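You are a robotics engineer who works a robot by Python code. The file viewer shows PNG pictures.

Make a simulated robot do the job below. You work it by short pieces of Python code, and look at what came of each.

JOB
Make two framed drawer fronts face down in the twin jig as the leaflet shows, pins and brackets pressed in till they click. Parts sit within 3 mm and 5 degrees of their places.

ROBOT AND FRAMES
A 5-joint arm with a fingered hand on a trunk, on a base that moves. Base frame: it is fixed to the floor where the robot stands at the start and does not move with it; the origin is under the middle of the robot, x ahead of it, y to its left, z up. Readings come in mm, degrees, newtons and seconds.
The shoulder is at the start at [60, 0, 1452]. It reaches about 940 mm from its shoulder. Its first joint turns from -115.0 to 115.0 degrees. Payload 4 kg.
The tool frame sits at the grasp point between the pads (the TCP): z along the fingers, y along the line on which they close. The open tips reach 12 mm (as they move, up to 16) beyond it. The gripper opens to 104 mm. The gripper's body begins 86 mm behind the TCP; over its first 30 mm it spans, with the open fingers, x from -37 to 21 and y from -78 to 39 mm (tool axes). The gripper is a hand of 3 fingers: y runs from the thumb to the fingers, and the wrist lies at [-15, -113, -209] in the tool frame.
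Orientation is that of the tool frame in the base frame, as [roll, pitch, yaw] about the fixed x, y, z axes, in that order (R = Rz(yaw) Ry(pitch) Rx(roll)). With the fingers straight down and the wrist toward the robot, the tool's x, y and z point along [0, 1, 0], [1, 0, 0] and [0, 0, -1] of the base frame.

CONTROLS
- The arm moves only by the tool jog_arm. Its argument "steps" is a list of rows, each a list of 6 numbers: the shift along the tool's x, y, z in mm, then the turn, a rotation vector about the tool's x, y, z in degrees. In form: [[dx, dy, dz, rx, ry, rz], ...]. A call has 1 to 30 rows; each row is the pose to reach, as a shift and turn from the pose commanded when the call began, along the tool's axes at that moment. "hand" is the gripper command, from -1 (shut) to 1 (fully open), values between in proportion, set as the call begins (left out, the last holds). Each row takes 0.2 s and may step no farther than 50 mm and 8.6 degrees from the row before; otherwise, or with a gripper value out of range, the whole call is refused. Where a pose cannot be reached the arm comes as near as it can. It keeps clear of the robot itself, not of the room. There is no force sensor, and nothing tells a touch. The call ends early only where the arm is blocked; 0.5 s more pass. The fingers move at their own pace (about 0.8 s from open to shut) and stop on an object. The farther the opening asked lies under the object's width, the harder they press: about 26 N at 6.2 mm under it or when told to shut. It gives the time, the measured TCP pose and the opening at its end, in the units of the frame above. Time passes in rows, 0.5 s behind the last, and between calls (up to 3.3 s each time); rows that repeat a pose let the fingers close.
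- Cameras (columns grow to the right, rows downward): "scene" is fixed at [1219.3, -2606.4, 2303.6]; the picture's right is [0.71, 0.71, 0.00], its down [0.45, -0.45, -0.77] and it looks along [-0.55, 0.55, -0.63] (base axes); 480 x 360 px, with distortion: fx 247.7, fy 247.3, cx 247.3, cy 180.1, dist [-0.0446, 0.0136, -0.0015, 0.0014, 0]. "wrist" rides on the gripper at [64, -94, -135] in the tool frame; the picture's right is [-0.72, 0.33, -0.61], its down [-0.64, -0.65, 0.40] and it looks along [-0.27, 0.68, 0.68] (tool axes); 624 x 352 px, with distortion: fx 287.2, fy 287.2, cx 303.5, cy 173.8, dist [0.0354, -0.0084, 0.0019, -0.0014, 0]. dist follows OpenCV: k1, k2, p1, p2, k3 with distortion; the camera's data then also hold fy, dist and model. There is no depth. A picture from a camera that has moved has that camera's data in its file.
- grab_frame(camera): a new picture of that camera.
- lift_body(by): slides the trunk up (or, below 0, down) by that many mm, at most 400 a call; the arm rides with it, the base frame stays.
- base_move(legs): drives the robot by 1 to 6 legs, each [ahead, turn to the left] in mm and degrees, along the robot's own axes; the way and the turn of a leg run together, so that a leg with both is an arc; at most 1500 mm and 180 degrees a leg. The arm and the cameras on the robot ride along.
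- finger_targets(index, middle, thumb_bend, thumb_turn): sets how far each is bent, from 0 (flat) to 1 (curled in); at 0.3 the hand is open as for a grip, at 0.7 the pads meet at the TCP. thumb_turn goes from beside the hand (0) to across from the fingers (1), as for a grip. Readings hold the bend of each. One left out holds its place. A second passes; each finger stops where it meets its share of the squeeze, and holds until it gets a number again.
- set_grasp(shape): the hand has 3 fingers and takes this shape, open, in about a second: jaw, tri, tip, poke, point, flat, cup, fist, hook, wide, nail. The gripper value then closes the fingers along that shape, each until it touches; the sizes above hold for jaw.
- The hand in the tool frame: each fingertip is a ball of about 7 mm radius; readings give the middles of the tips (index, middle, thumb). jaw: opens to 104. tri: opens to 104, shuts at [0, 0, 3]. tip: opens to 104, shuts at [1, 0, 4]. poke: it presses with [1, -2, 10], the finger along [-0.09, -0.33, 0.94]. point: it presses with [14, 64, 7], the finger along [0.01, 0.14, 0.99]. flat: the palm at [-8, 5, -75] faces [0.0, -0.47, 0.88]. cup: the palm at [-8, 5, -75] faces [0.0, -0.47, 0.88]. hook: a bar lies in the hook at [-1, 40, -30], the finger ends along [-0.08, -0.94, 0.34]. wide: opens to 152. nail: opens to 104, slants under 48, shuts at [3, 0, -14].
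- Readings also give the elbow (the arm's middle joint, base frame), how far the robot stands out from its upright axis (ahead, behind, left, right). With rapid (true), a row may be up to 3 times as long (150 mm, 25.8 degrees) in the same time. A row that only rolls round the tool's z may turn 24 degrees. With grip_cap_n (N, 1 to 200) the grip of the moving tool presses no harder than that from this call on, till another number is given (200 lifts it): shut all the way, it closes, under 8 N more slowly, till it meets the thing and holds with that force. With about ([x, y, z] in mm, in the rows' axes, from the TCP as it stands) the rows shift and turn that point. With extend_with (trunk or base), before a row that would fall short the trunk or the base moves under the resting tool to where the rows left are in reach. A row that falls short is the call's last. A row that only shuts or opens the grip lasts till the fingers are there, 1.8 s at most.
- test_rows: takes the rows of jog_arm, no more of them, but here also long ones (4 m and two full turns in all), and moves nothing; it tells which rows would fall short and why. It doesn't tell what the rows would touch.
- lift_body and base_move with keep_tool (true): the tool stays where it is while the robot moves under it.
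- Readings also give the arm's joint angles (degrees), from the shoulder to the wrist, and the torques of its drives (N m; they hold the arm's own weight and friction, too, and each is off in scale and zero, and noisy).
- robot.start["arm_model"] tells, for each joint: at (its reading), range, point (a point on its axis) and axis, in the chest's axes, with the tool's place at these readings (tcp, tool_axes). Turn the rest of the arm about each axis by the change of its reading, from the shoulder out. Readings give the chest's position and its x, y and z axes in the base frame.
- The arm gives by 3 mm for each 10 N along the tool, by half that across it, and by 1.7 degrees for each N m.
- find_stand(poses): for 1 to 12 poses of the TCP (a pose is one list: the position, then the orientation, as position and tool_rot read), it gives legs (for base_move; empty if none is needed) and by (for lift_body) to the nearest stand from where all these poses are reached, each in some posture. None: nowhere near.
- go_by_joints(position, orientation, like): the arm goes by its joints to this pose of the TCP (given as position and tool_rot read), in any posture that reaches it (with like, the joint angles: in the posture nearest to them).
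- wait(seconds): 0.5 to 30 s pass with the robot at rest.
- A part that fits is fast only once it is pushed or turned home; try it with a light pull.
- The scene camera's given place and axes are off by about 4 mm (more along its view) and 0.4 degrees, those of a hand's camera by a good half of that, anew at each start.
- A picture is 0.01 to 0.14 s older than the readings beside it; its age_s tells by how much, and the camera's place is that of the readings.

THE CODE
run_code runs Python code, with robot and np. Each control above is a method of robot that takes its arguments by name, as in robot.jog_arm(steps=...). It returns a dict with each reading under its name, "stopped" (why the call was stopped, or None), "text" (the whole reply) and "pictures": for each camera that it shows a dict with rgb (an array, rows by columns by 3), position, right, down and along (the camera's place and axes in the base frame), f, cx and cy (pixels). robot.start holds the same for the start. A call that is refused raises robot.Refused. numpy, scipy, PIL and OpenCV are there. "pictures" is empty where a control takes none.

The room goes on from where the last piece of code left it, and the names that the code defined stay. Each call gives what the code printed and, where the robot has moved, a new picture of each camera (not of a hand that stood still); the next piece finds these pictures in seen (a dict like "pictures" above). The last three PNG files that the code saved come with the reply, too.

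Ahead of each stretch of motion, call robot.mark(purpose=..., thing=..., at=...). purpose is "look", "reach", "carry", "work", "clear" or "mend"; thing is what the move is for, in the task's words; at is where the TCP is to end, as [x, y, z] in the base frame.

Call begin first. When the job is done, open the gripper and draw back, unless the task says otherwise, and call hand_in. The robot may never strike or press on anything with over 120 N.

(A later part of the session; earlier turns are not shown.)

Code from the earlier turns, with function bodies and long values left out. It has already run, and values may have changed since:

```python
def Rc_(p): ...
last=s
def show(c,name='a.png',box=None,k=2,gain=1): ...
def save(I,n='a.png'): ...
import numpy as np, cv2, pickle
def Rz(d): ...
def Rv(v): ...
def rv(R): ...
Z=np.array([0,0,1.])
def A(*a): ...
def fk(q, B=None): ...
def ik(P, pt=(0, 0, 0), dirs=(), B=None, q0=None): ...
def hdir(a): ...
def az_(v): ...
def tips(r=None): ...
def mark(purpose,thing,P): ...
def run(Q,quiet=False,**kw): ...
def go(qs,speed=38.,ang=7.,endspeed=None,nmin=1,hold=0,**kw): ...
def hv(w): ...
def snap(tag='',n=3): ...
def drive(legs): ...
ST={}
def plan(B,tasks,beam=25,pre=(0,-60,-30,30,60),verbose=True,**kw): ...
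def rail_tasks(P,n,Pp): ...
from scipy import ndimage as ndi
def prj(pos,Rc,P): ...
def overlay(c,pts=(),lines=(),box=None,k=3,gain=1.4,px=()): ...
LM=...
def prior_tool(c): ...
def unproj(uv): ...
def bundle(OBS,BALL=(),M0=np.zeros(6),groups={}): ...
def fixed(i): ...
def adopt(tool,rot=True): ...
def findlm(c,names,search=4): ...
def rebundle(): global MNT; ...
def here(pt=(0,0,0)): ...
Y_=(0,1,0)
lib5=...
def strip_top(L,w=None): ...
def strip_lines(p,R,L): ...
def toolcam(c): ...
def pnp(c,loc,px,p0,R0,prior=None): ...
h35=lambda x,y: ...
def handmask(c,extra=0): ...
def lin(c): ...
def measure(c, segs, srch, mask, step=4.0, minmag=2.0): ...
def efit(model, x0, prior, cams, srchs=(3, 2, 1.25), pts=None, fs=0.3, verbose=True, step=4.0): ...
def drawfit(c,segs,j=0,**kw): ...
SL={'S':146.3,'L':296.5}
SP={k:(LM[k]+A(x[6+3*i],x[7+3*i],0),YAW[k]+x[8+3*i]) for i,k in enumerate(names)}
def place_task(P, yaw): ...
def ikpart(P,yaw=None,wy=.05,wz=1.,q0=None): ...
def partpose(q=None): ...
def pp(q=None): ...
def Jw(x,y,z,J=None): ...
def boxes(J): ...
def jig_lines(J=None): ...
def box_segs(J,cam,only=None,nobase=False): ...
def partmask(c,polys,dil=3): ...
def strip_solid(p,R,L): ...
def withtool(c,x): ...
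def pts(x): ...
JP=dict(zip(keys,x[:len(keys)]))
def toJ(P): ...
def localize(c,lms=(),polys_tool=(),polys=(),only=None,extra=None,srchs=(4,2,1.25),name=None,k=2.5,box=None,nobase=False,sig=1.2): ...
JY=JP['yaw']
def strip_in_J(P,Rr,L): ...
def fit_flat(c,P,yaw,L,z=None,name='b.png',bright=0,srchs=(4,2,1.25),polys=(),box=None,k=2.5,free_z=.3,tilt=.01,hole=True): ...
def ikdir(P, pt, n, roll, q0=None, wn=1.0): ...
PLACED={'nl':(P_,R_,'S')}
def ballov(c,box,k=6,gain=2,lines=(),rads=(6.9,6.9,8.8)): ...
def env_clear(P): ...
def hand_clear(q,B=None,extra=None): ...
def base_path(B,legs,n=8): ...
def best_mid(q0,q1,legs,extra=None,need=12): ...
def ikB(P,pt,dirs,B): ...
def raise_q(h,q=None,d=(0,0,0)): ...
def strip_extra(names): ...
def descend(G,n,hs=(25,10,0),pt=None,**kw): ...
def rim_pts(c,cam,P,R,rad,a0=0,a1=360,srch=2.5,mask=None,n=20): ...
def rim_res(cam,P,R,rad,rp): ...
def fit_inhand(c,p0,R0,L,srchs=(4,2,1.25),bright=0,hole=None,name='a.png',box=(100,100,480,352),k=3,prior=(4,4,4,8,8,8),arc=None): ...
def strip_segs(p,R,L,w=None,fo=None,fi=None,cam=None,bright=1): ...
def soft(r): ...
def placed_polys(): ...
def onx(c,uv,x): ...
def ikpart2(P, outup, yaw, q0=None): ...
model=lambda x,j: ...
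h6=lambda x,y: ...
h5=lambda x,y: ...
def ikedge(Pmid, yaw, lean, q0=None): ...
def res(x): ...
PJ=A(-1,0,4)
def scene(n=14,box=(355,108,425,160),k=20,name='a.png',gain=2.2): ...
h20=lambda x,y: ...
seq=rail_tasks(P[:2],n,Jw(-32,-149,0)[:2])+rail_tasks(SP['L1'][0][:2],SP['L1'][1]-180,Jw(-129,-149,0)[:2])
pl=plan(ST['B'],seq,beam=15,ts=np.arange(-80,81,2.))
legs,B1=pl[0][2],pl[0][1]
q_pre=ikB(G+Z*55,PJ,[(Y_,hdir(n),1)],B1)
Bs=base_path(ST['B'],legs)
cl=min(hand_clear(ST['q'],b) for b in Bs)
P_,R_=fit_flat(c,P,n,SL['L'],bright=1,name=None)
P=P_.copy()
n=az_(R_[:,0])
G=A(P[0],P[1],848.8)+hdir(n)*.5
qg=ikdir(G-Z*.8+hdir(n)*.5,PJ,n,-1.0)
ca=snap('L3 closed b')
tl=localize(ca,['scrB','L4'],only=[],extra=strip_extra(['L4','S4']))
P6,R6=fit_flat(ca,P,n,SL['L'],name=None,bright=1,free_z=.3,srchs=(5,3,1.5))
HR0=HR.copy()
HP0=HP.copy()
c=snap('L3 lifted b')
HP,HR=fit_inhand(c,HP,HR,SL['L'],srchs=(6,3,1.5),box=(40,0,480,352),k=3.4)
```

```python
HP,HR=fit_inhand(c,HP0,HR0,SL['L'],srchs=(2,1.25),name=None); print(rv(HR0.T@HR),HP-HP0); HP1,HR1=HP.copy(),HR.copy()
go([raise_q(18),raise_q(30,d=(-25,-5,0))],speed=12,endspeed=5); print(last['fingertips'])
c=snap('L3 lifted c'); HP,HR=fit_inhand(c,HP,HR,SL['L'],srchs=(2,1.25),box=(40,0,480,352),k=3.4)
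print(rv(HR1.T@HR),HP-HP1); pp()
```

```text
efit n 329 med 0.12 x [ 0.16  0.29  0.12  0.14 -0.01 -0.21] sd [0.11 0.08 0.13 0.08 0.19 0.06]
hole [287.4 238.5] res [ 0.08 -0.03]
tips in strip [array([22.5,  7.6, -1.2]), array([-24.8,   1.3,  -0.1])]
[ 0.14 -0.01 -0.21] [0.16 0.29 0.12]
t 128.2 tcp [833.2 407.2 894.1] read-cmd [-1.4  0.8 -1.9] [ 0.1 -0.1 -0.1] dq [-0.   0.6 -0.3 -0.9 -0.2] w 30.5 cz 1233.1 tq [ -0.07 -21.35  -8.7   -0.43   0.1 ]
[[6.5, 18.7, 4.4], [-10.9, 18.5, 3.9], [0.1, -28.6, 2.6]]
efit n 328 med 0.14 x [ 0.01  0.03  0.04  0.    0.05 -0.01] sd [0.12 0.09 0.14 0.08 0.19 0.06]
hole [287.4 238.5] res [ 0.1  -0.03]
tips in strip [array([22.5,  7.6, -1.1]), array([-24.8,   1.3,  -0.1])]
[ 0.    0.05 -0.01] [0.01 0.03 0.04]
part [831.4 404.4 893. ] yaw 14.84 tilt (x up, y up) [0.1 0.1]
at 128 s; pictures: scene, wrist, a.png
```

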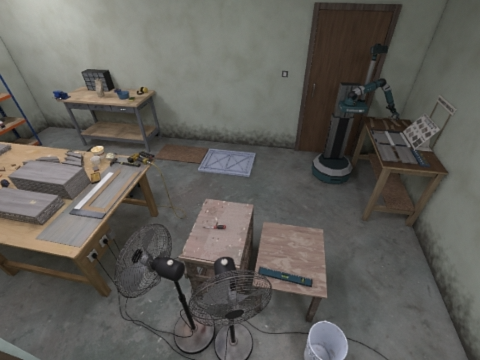

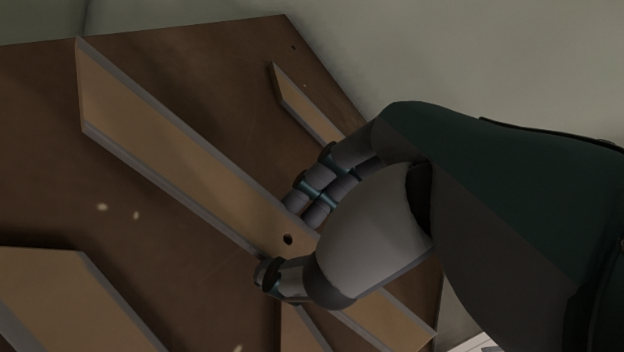

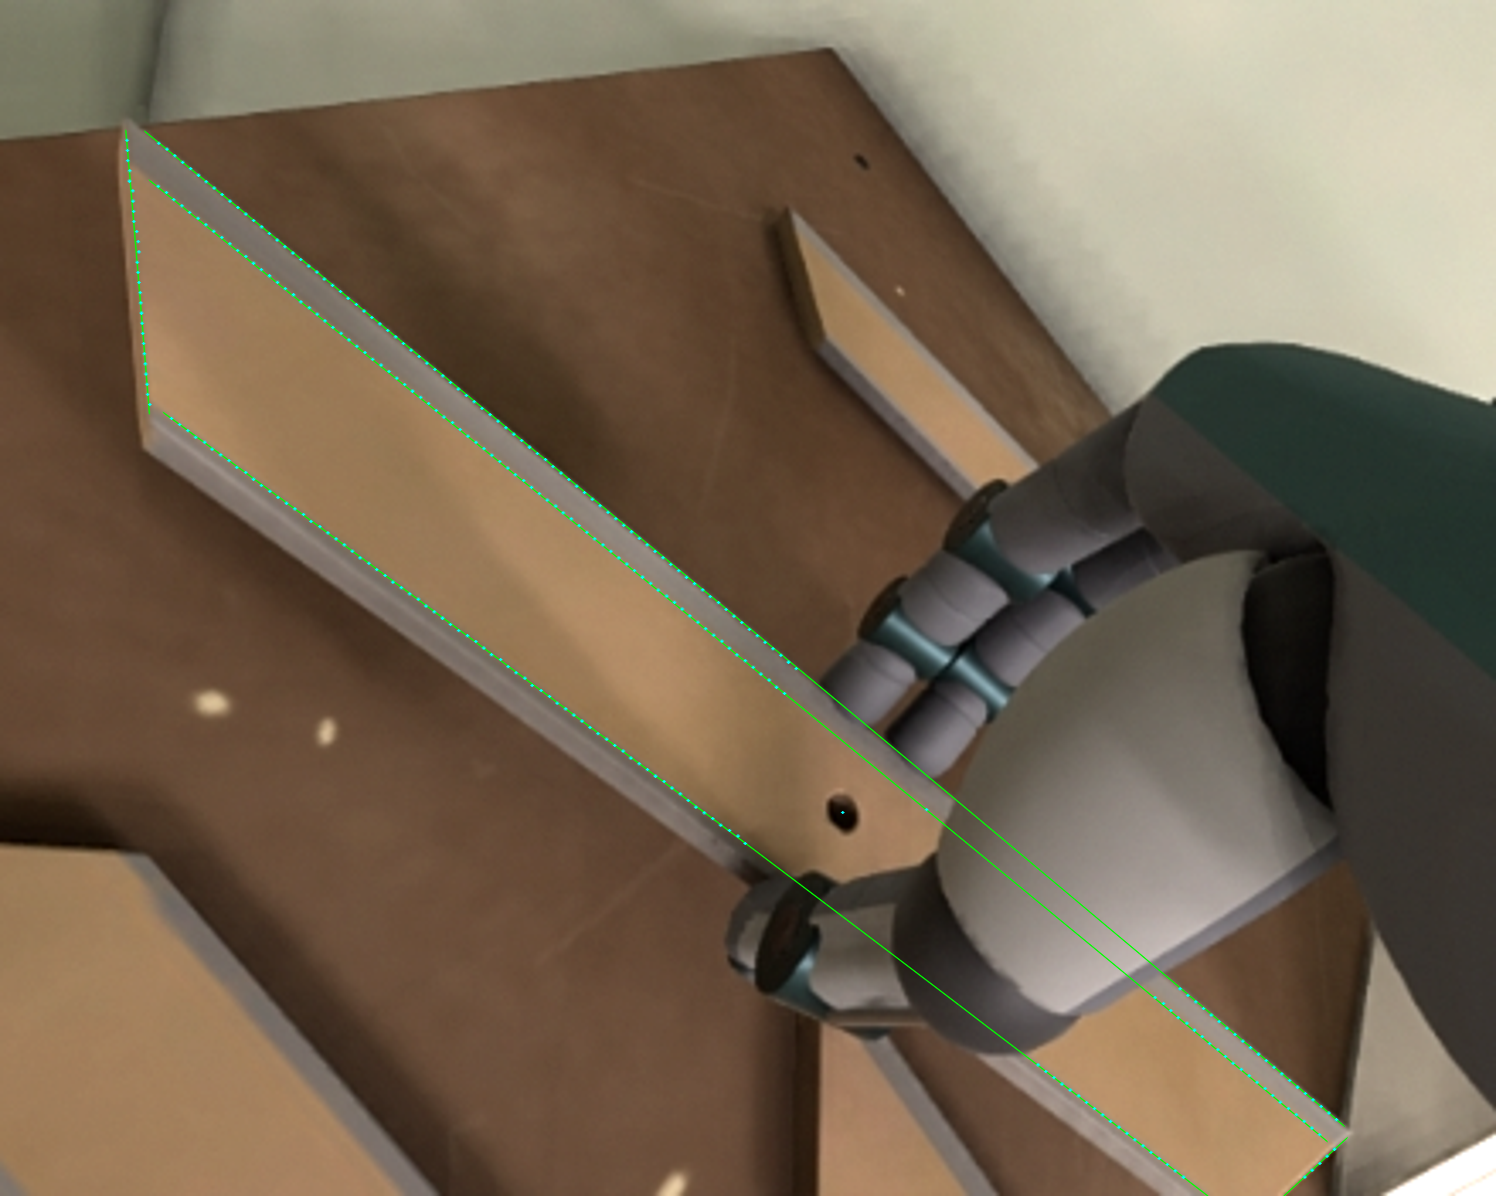

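```python
def held(w=15):
    assert last['gripper_width']>w, 'lost it'
def line_q(q1,n=3,bulge=0,q0=None):
    # joint path, its height kept on the straight line (plus a bulge)
    q0=ST['q'] if q0 is None else q0; z0,z1=fk(q0)[0][2],fk(q1)[0][2]; out=[]
    for t in np.linspace(0,1,n+2)[1:-1]:
        q=q0+(q1-q0)*t; out.append(raise_q(z0+(z1-z0)*t+bulge*np.sin(np.pi*t)-fk(q)[0][2],q))
    return out+[q1]
Pt=Jw(-18.1-14,-149.2,865.2)
seq=[place_task(Pt,JY)]+rail_tasks(SP['L1'][0][:2],SP['L1'][1]-180,Jw(-129,-149,0)[:2])
pl=plan(ST['B'],seq,beam=15,ts=np.arange(-60,61,2.))
legs,B1=pl[0][2],pl[0][1]
q_pre=ikB(Pt+Z*35,HP,[(HR[:,2],Z,1),(HR[:,0],hdir(JY),.05)],B1); print(q_pre)
def solid_pts(L): S_=strip_solid(HP,HR,L)[4:]; return np.concatenate([np.linspace(a,b,5) for a,b in zip(S_,np.roll(S_,1,0))])
cl=min(hand_clear(q_pre,b,solid_pts(SL['L'])) for b in base_path(ST['B'],legs)); print(cl); assert cl>10
go(line_q(q_pre,bulge=5),speed=28); held(); drive(legs); held(); ST['dp']=A(0,0,-3); ST['dR']=Rv([-.1,-.6,.3])
c=snap('L3 above')
HP,HR=fit_inhand(c,HP,HR,SL['L'],name=None,srchs=(2,1.25))
adopt(localize(c,['bML','bBL'],polys_tool=[strip_solid(HP,HR,SL['L'])],polys=placed_polys(),name='a.png')); pp(); strip_in_J(*partpose(),SL['L'])
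```

```text
cost 1243
  legs [[257.0, 0.0]] B [238.  29. -82.] rho 296 j1 -83 clear 144
  legs [[-431.0, 6.0]] B [158. 453. -76.] rho 289 j1 -72 clear 44
  legs [[431.0, -22.0]] B [178.  25. -98.] rho 275 j1 -99 clear 159
[-83.22  41.1  137.81 -36.83  -0.22]
18.699910157391855
t 131.1 tcp [626.4 248.4 899.8] read-cmd [-0.3 -0.5 -2.3] [-0.1  0.  -0.1] dq [ 0.   1.  -0.5 -1.1 -0.3] w 30.5 cz 1233.1 tq [  0.19 -13.77  -3.61  -0.46   0.06]
base [ 240.2   32.2  -82.4 1232.8] off [ 2.4  2.9 -0.1 -0.4]
t 133.0 tcp [660.4  -7.1 899.2] read-cmd [-3.1 -3.3 -2.5] [-0.1 -0.1  0. ] dq [-0.1  1.1 -0.5 -1.1 -0.3] w 30.5 cz 1232.8 tq [  0.6  -14.44  -3.26  -0.58   0.02]
efit n 328 med 0.1 x [-0.08  0.03  0.24  0.12 -0.78  0.02] sd [0.12 0.08 0.13 0.08 0.19 0.06]
hole [287.3 238.7] res [ 0.1  -0.12]
tips in strip [array([22.5,  7.7, -1.2]), array([-24.9,   1.4,   0.5])]
[('bML', [-4.1, -1.7]), ('bBL', [-0.8, -0.7])]
efit n 125 med 0.05 x [ 0.37 -1.62  0.02  0.08  0.    0.14] sd [0.32 0.31 0.45 0.08 0.08 0.07]
dp [ 0.5 -1.9 -2.7] dR [-0.13 -0.64  0.43]
part [657.   -9.9 896.9] yaw 1.47 tilt (x up, y up) [ 1.4 -0. ]
corners in jig frame [[-12.0, -1.0, 897.3], [-47.9, -37.4, 896.4], [-46.6, -261.5, 896.5], [-10.2, -297.5, 897.4]]
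at 133 s; pictures: scene, wrist, a.png
```

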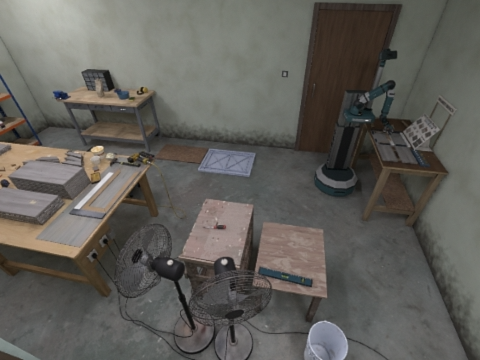

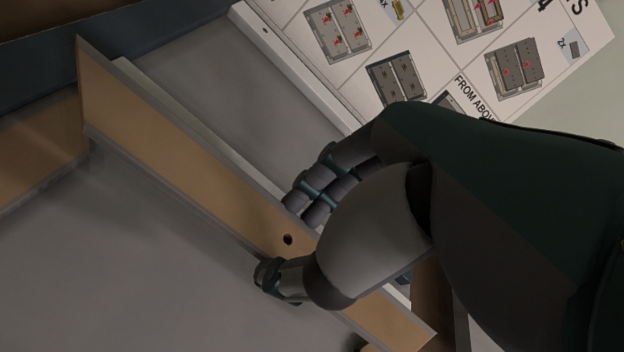

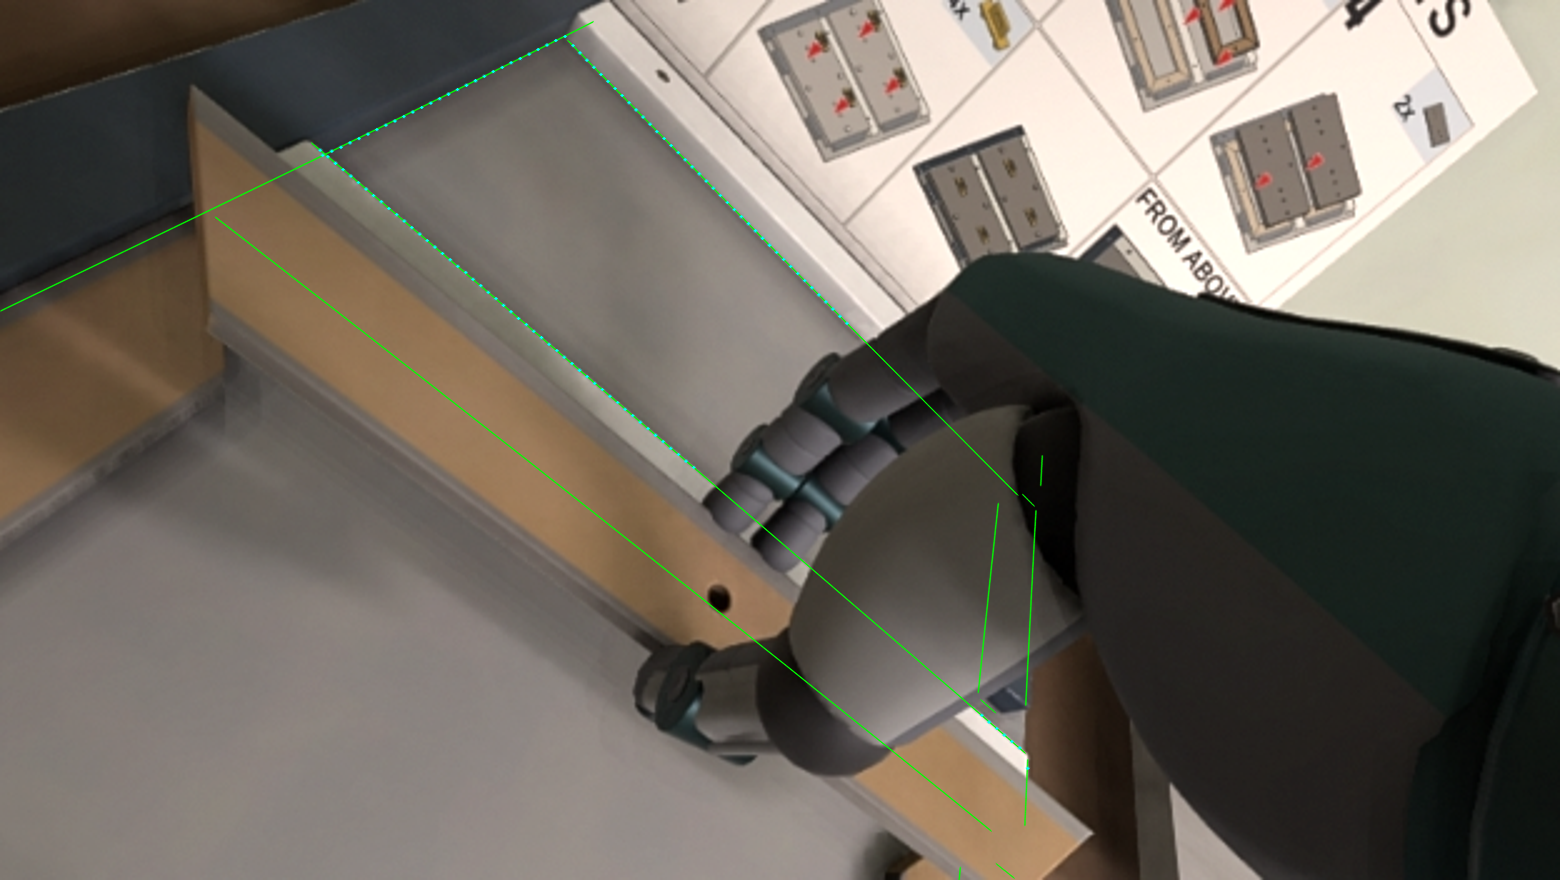

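```python
exec(lib5[:0]); 
src=r'''
def localize(c,lms=(),polys_tool=(),polys=(),only=None,extra=None,srchs=(4,2,1.25),name=None,k=2.5,box=None,nobase=False,sig=1.2,placed=()):
    c.pop('tool',None); cc=dict(c); m0=handmask(c)
    if len(polys_tool): m0|=partmask(toolcam(c),polys_tool)
    cc['mask']=m0|partmask(fixed(c),polys,4) if len(polys) else m0
    c2=dict(c); c2['mask']=m0
    oo=findlm(c,lms) if len(lms) else []; cp=fixed(c)['position']
    oo=[o for o in oo if not ndi.binary_dilation(m0,iterations=2)[int(o[2][1]),int(o[2][0])]]
    sg=(box_segs(JP,cp,only,nobase) if only!=[] else [])+(extra(cp) if extra else [])
    sg2=sum([strip_segs(*PLACED[k_][:2],SL[PLACED[k_][2]],bright=0)[:2] for k_ in placed],[])
    model=lambda x,j:(withtool(cc,x),sg2 if j else sg)
    def pts(x):
        c_=withtool(cc,x); return (prj(c_['position'],Rc_(c_),np.array([LM[o[1]] for o in oo]))-np.array([o[2] for o in oo])).ravel()*2
    x=efit(model,np.zeros(6),[sig]*3+[.13]*3,[cc,c2] if placed else [cc],srchs,pts if oo else None)
    p,R=prior_tool(c); c['tool']=(p+x[:3],Rv(x[3:])@R)
    if name: save(overlay(withtool(cc,x),lines=[[s_[0],s_[1]] for s_ in sg+sg2],px=[m[2] for M_ in efit.M for m in M_],k=k,box=box),name)
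    return c['tool']
'''
exec(src)
adopt(localize(c,['bBL'],polys_tool=[strip_solid(HP,HR,SL['L'])],polys=placed_polys(),placed=['nl'])); pp(); strip_in_J(*partpose(),SL['L'])
Pt=Jw(-18.1-14.5,-149.3,865.2)
q1=ikpart(Pt+Z*9,JY); pp(q1); strip_in_J(*partpose(q1),SL['L'])
go([ikpart(Pt+Z*20,JY),q1],speed=12,endspeed=3); held()
c=snap('L3 above2')
HP,HR=fit_inhand(c,HP,HR,SL['L'],name='b.png',srchs=(2,1.25),box=(40,0,480,352))
adopt(localize(c,['bBL'],polys_tool=[strip_solid(HP,HR,SL['L'])],polys=placed_polys(),placed=['nl'],name='a.png')); pp(); strip_in_J(*partpose(),SL['L'])
```

```text
[('bBL', [-0.8, -0.7])]
efit n 169 med 0.08 x [ 0.32 -0.55 -0.05 -0.13 -0.03 -0.09] sd [0.28 0.17 0.39 0.06 0.07 0.03]
dp [ 0.5 -0.9 -2.7] dR [-0.33 -0.67  0.21]
part [657.   -8.9 896.8] yaw 1.25 tilt (x up, y up) [ 1.5 -0.2]
corners in jig frame [[-11.4, 0.0, 896.7], [-47.5, -36.3, 895.9], [-47.1, -260.3, 896.8], [-10.8, -296.5, 897.8]]
part [653.6 -10.  874.2] yaw 0.77 tilt (x up, y up) [ 0. -0.]
corners in jig frame [[-13.6, -1.2, 874.2], [-50.0, -37.1, 874.2], [-51.4, -261.2, 874.2], [-15.4, -297.7, 874.2]]
t 134.2 tcp [657.9  -8.  875.6] read-cmd [ 0.6  0.7 -1.8] [0.1 0.2 0.3] dq [-0.1  1.1 -0.6 -1.  -0.4] w 30.5 cz 1233.2 tq [ -0.04 -15.08  -2.89  -0.59   0.11]
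efit n 324 med 0.14 x [-0.01 -0.06 -0.02  0.04  0.07  0.01] sd [0.12 0.08 0.13 0.08 0.21 0.06]
hole [287.3 238.7] res [ 0.09 -0.06]
tips in strip [array([22.5,  7.7, -1.2]), array([-24.8,   1.4,   0.4])]
[]
efit n 168 med 0.06 x [-0.17 -0.4  -0.53 -0.09 -0.1  -0.1 ] sd [0.23 0.14 0.23 0.05 0.05 0.04]
dp [ 0.9 -1.1 -3.2] dR [-0.34 -0.6   0.39]
part [654.  -10.2 873.8] yaw 0.96 tilt (x up, y up) [-0.1  0. ]
corners in jig frame [[-13.7, -1.3, 873.8], [-50.0, -37.4, 873.9], [-50.7, -261.5, 873.8], [-14.6, -297.8, 873.7]]
at 134 s; pictures: scene, wrist, b.png, a.png
```

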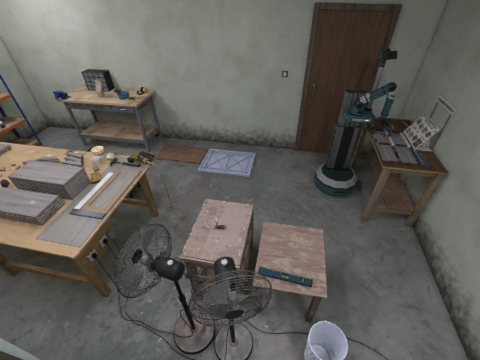

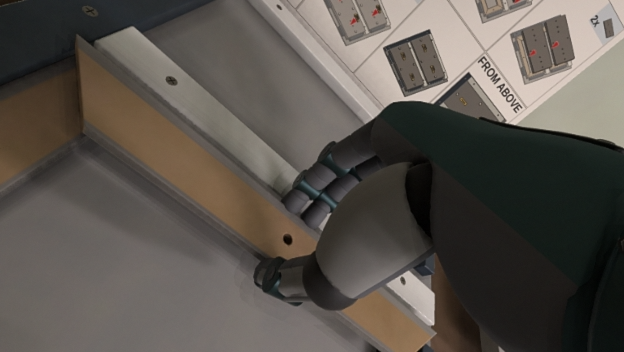

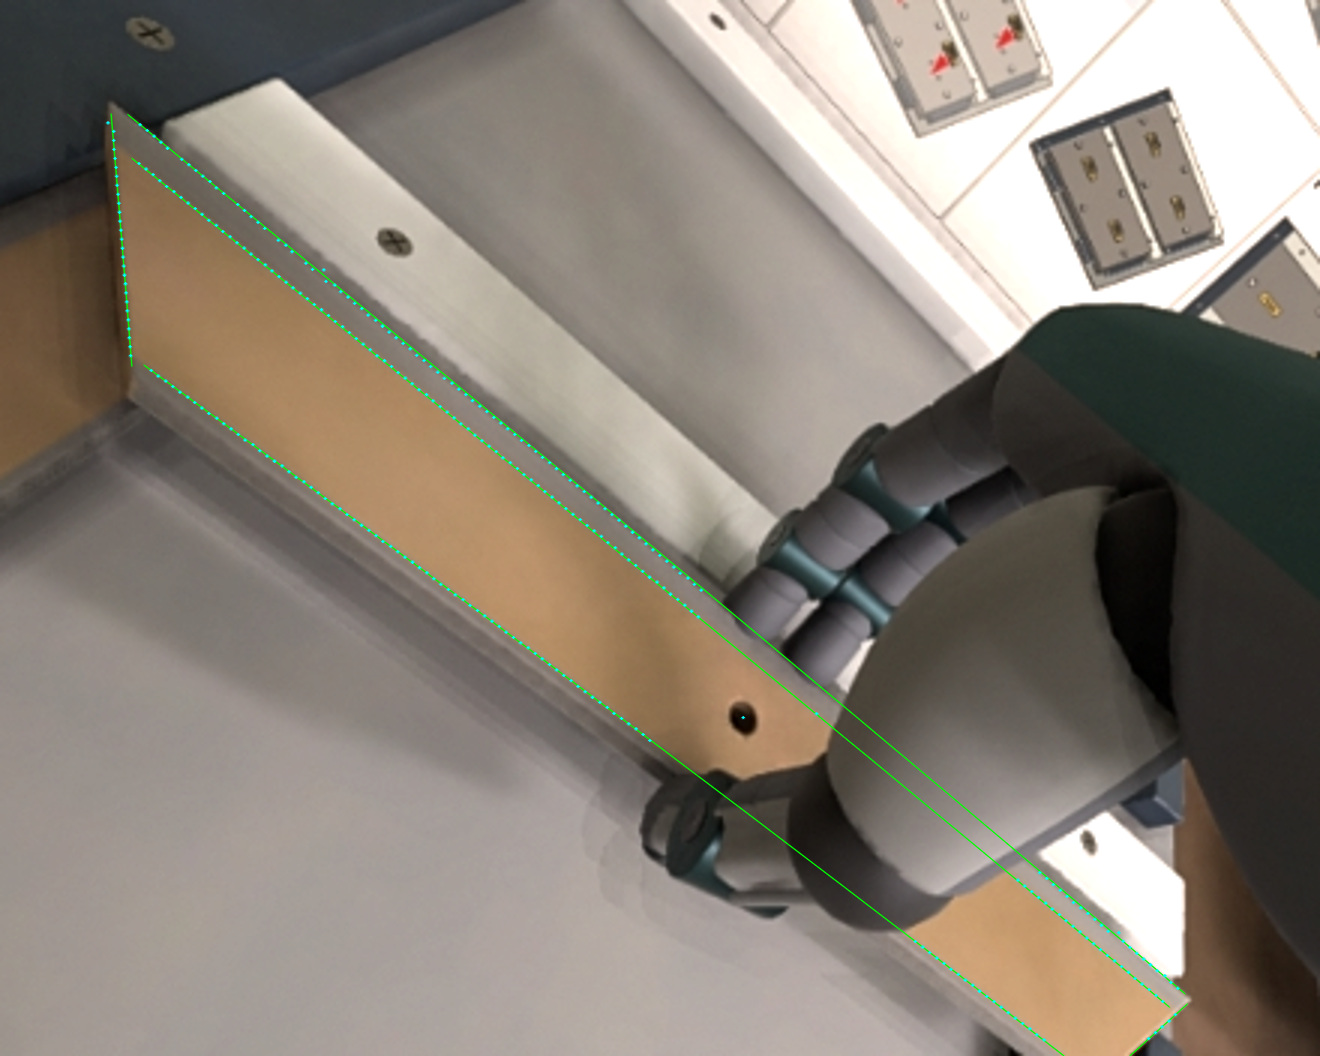

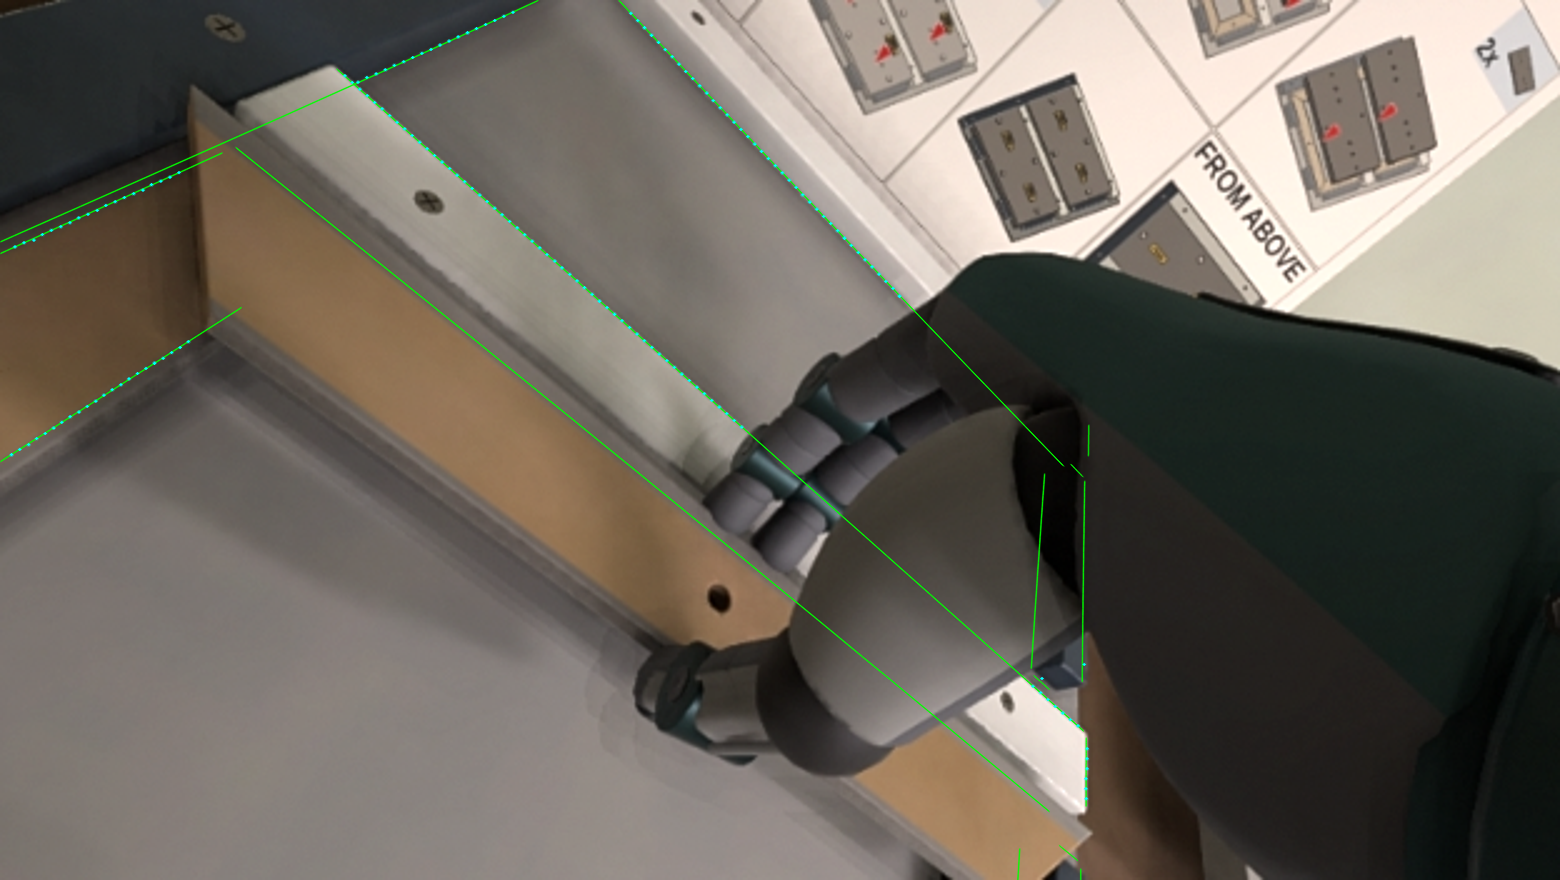

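```python
print(ST); print(HP,rv(HR)); print(JP,JY); print(LM); print(SP); print(last)
```

```text
{'q': array([-83.03,  45.16, 135.98, -37.61,   0.14]), 'B': array([ 240.19,   32.21,  -82.43, 1232.8 ]), 'dp': array([ 0.92, -1.08, -3.18]), 'dR': array([[ 1.  , -0.01, -0.01],
       [ 0.01,  1.  ,  0.01],
       [ 0.01, -0.01,  1.  ]])}
[-1.23 -3.81  3.14] [-127.11 -126.93    0.08]
{'u0': np.float64(683.2488648982271), 'v0': np.float64(139.93513132144892), 'yaw': np.float64(1.129581105643846), 'zp': np.float64(848.181063159087), 'zb': np.float64(861.3373004211528), 'zf': np.float64(861.3233950665776), 'zs': 861.4, 'wb': 28.4, 'ub': np.float64(176.4665310414381), 'Lb': np.float64(297.4116269586131), 'Wn': np.float64(147.5319687442046), 'ws': 13.5, 'wf': np.float64(30.0), 'bl': np.float64(313.7388419622215), 's0': 17.0, 's1': 131.0, 'f0': 30.0, 'f1': 90.0} 1.129581105643846
{'L1': array([573.59, 379.84, 850.83]), 'L2': array([743.12, 356.19, 850.84]), 'L3': array([858.99, 410.11, 851.13]), 'L4': array([1011.61,  385.6 ,  850.83]), 'S1': array([694.76, 539.27, 850.82]), 'S2': array([673.58, 334.19, 850.84]), 'S3': array([816.29, 486.21, 850.83]), 'S4': array([813.2 , 306.63, 850.84]), 'bBL': array([874.28, 105.05, 861.34]), 'bBR': array([ 879.39, -125.19,  861.34]), 'bML': array([698.31, 101.67, 861.34]), 'bMR': array([ 703.28, -128.42,  861.33]), 'scrB': array([1070.34,  547.48,  841.55]), 'scrF': array([559.9 , 537.44, 841.55]), 'fB': array([856.87, 157.18, 861.92]), 'fM': array([697.1 , 154.47, 862.15]), 'P2b': array([ 827.33, -385.45,  878.97]), 'cr1': array([1001.34,  250.05,  841.57]), 'cr2': array([788.47, 369.68, 842.  ]), 'cr3': array([784.48, 484.13, 841.8 ]), 'cr4': array([717.03, 490.69, 841.85]), 'cr5': array([641.91, 178.53, 840.82]), 'cr6': array([1033.19, -321.31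,  841.83])}
{'L1': (array([573.98, 379.97, 851.01]), np.float64(175.78687780935198)), 'L2': (array([743.15, 356.25, 851.01]), np.float64(179.07217233621228)), 'L4': (array([1011.88,  386.08,  851.  ]), np.float64(12.344258876925512)), 'S1': (array([694.91, 539.64, 851.01]), np.float64(91.16474399389125)), 'S4': (array([813.4 , 306.96, 851.02]), np.float64(-4.9753790494432835)), 'L3': (array([859.02, 410.2 , 851.  ]), np.float64(14.737219567384052))}
{'stopped': None, 'text': "clock: 134.2\nposition: [550.5, 360.3, 875.6]\ntool_rot: [-179.9, 0.2, 124.9]\ngripper_width: 30.5\nshape: jaw\nbend: [0.61, 0.61, 0.55, 1.0]\nfingertips: [[6.5, 18.7, 4.4], [-10.9, 18.5, 3.9], [0.1, -28.6, 2.6]]\njoint angles: [-83.1, 46.3, 0.0, 135.4, 0.0, -38.6, -0.3]\njoint torques: [-0.04, -15.08, -1.06, -2.89, 0.04, -0.59, 0.11]\nelbow: [444.2, 269.1, 1437.0]\njoints allow a turn about the tool's z of: [0.0, 0.0]\ntrunk travel left (down, up): [-746.0, 244.0]\nrobot x, y, heading: [182.7, 152.4, -48.6]\nstands out: [286.0, 286.0, 467.0, 326.0]\nchest position: [180.0, 158.4, 1233.2]\nchest axes: [[0.6623, -0.7492, 0.0], [0.7492, 0.6623, -0.0004], [0.0003, 0.0003, 1.0]]", 'clock': 134.2, 'position': [550.5, 360.3, 875.6], 'tool_rot': [-179.9, 0.2, 124.9], 'gripper_width': 30.5, 'shape': 'jaw', 'bend': [0.61, 0.61, 0.55, 1.0], 'fingertips': [[6.5, 18.7, 4.4], [-10.9, 18.5, 3.9], [0.1, -28.6, 2.6]], 'joint angles': [-83.1, 46.3, 0.0, 135.4, 0.0, -38.6, -0.3], 'joint torques': [-0.04, -15.08, -1.06, -2.89, 0.04, -0.59, 0.11], 'elbow': [444.2, 269.1, 1437.0], "joints allow a turn about the tool's z of": [0.0, 0.0], 'trunk travel left (down, up)': [-746.0, 244.0], 'robot x, y, heading': [182.7, 152.4, -48.6], 'stands out': [286.0, 286.0, 467.0, 326.0], 'chest position': [180.0, 158.4, 1233.2], 'chest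 axes': [[0.6623, -0.7492, 0.0], [0.7492, 0.6623, -0.0004], [0.0003, 0.0003, 1.0]]}
at 134 s; pictures: none, as the robot has not moved
```

```python
SP.pop('L3',None)
Pt=Jw(-34.4,-149.6,865.0)
q1=ikpart(Pt,JY,wy=.05); pp(q1); strip_in_J(*partpose(q1),296.5)
go([q1],speed=8,endspeed=2,nmin=3); held()
c=snap('L3 on stiles'); show(c,'a.png',k=2.5,gain=1.4)
p,R=fit_inhand(c,HP,HR,296.5,name='b.png',box=(0,0,624,352),k=2.5); print(p,rv(HR.T@R))
```

```text
part [651.8 -10.3 865. ] yaw 1.0 tilt (x up, y up) [ 0. -0.]
corners in jig frame [[-16.0, -1.4, 865.0], [-52.2, -37.5, 865.0], [-52.8, -261.6, 865.0], [-16.6, -297.9, 865.0]]
t 135.4 tcp [654.9  -8.7 867.5] read-cmd [-0.7  0.3 -0.6] [ 0.1  0.1 -0. ] dq [-0.1  1.1 -0.6 -0.8 -0.5] w 30.5 cz 1233.2 tq [  0.06 -14.92  -3.11  -0.38   0.09]
efit n 330 med 0.08 x [ 0.06 -0.03 -0.2  -0.11 -0.23  0.01] sd [0.11 0.08 0.12 0.08 0.18 0.05]
hole [287.4 238.6] res [ 0.08 -0.07]
tips in strip [array([22.6,  7.6, -1.5]), array([-24.8,   1.3,   0.3])]
[-1.17 -3.84  2.94] [-0.11 -0.23  0.01]
at 135 s; pictures: scene, wrist, a.png, b.png
```

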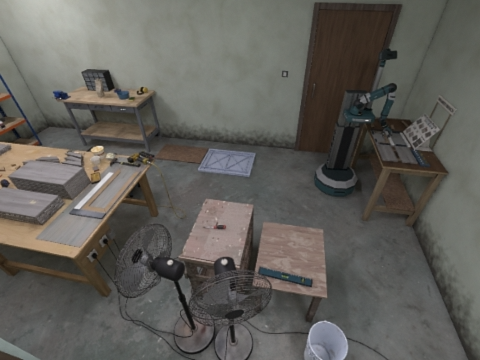

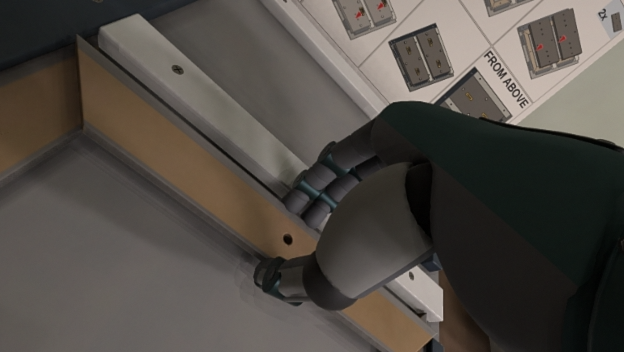

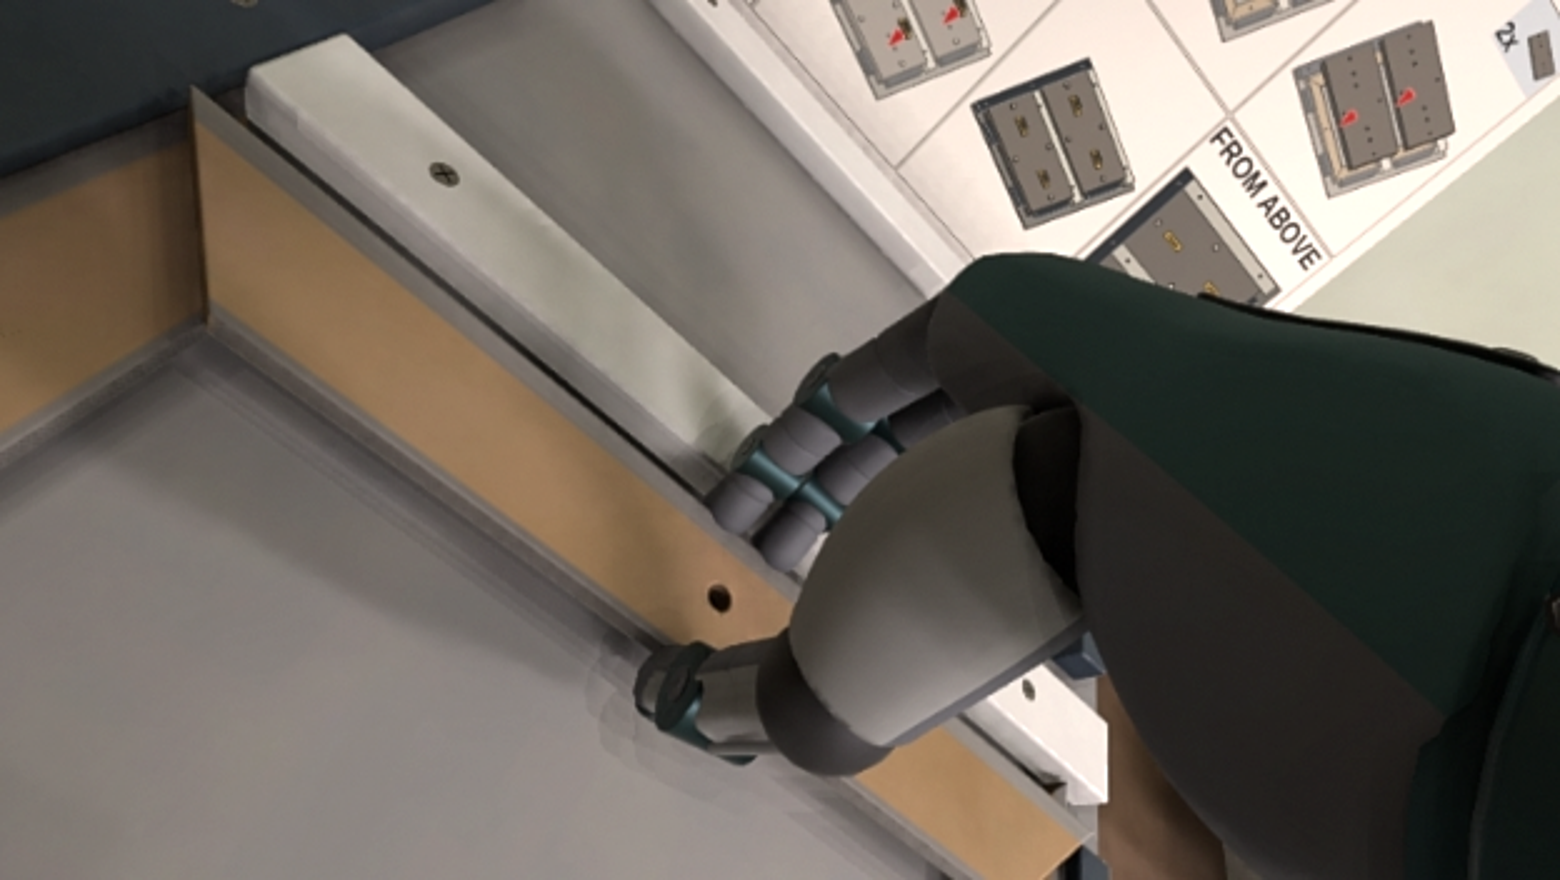

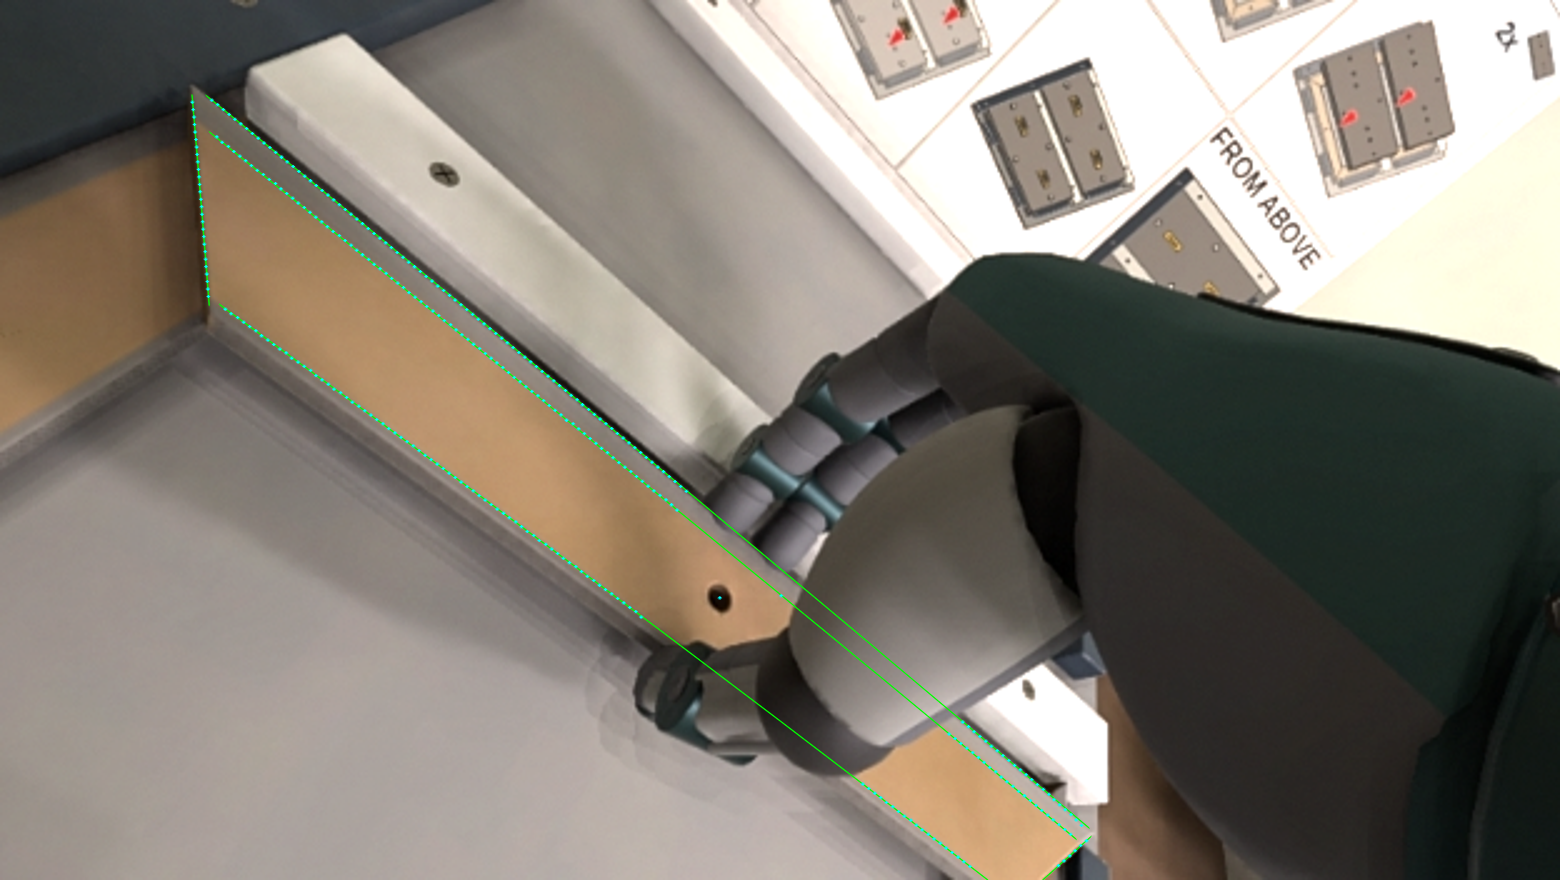

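```python
HP,HR=p,R
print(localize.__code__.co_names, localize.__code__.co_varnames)
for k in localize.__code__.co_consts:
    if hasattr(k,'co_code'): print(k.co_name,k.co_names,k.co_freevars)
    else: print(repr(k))
try:
    T=localize(c,['bML','bMR'],polys_tool=[strip_solid(HP,HR,296.5)],polys=placed_polys(),placed=['nl'],name='a.png')
    print(T)
    P_,R_=T[0]+T[1]@HP,T[1]@HR; print(toJ(P_)); strip_in_J(P_,R_,296.5)
except Exception as e:
    import traceback; traceback.print_exc()
```

```text
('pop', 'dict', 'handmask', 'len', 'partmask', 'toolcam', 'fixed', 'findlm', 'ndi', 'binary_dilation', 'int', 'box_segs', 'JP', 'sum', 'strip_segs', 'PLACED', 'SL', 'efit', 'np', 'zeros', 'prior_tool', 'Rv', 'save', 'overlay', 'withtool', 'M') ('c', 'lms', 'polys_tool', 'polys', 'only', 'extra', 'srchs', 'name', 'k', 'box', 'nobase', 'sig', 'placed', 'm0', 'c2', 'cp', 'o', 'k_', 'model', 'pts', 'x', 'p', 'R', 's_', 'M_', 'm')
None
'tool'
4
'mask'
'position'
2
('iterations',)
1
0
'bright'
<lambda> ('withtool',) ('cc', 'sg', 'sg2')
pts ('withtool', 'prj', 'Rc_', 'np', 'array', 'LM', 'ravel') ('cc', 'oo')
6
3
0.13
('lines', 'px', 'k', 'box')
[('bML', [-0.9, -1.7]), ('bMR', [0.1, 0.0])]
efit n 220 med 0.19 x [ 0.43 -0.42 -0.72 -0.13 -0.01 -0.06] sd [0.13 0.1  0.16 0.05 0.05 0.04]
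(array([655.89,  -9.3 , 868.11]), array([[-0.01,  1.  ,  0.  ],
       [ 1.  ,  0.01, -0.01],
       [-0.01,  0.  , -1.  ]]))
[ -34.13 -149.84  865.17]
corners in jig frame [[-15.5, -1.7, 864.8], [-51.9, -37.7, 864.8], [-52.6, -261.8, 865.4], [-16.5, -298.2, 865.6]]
at 135 s; pictures: a.png
```

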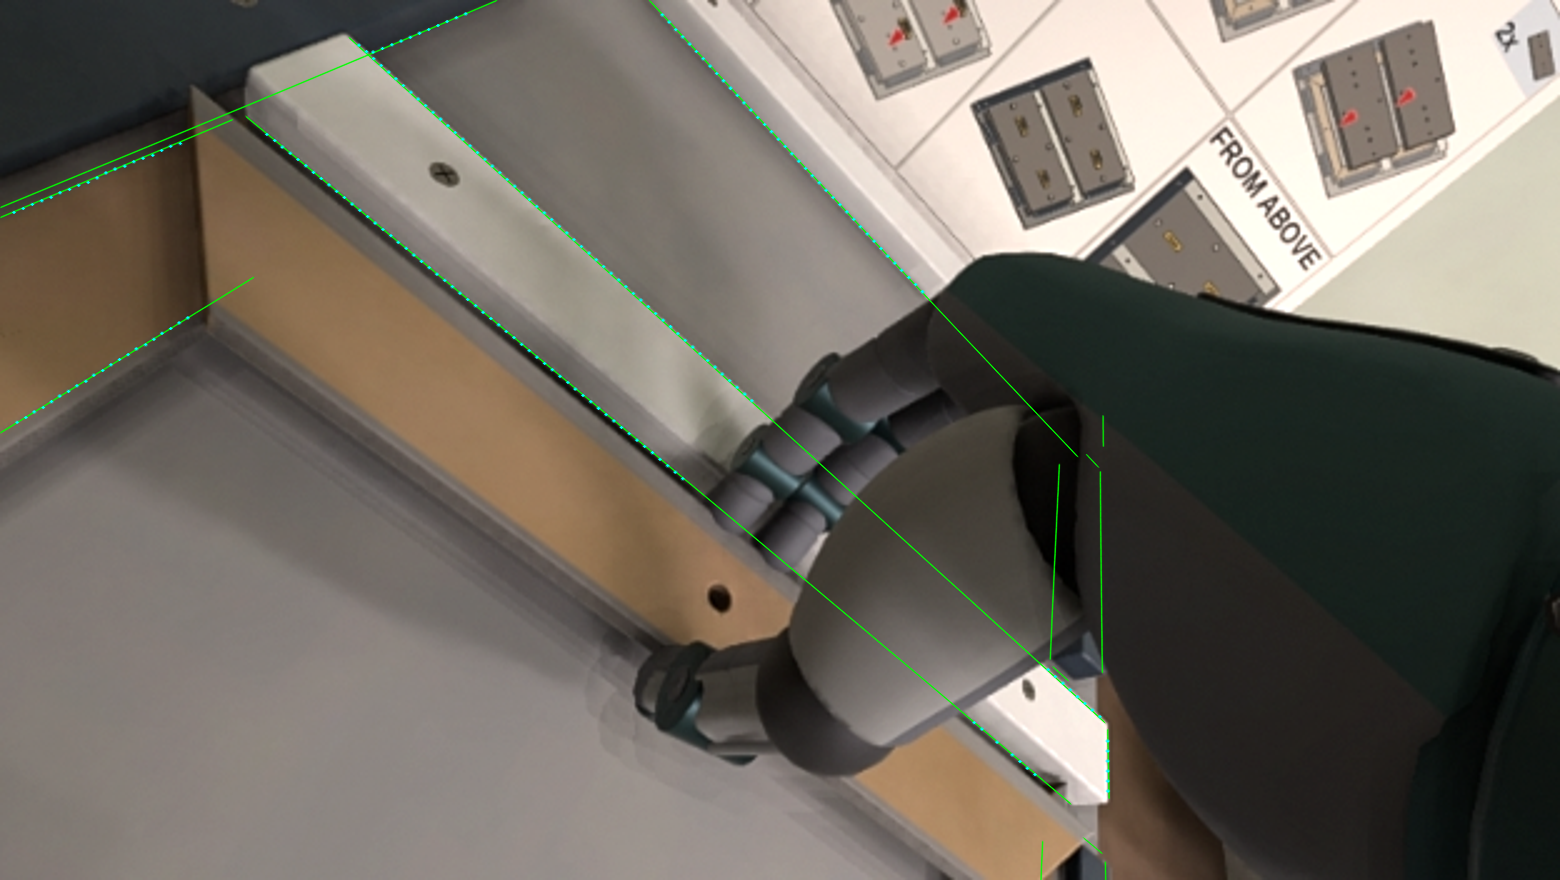

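```python
adopt(T)
TH=A(0,-27,2.6); n0=az_(fk(ST['q'])[1][:,1]); print(n0, toJ(here(TH)))
t0=toJ(here(TH))
qa=ikdir(Jw(t0[0]-3.0,t0[1],t0[2]),TH,n0,-1)
qb=ikdir(Jw(t0[0]-4.0,t0[1],863.5),TH,n0,-9,q0=qa)
qc=ikdir(Jw(t0[0]-4.0,t0[1],859.7),TH,n0,-16,q0=qb)
for q in (qa,qb,qc):
    p,R=fk(q); print(q, toJ(p+R@TH), toJ(p+R@A(6,26,4.3)))
mark('work','long strip: slide it against the middle bar',Jw(-18,-148,866))
Q=[qa,qa]+[qa+(qb-qa)*t for t in(.45,1)]+[qb+(qc-qb)*t for t in (.6,1)]
run(Q,hand=hv(38)); print(tips())
c=snap('L3 released'); show(c,'a.png',k=2.5,gain=1.4)
```

```text
dp [ 1.2 -1.4 -3.2] dR [-0.39 -0.52  0.32]
0.8506013520284207 [ -57.29 -148.56  865.45]
[-83.02  47.14 136.59 -41.2    0.09] [ -60.29 -148.56  865.45] [  -7.24 -142.82  864.64]
[-83.01  50.63 139.76 -55.86   0.15] [ -61.29 -148.56  863.5 ] [  -8.64 -142.82  870.08]
[-83.01  55.4  141.1  -68.96   0.2 ] [ -61.29 -148.56  859.7 ] [  -9.84 -142.81  872.65]
NOTE ["out of reach, approached as far as the arm can: row 6 (row 6: the arm would meet the robot's body; short by 0.0 mm and 3.0 degrees)"]
t 136.8 tcp [649.4  -7.9 869. ] read-cmd [-0.8  1.5 -0.6] [-0.   3.4 -0.1] dq [-0.1 -1.2 -1.2  5.2 -0.5] w 37.1 cz 1233.2 tq [  0.14 -13.98  -1.59  -0.7    0.03]
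[[  5.2  26.    3.1]
 [-11.2  26.3   3.6]
 [  0.1 -28.6   2.6]]
at 137 s; pictures: scene, wrist, a.png
```

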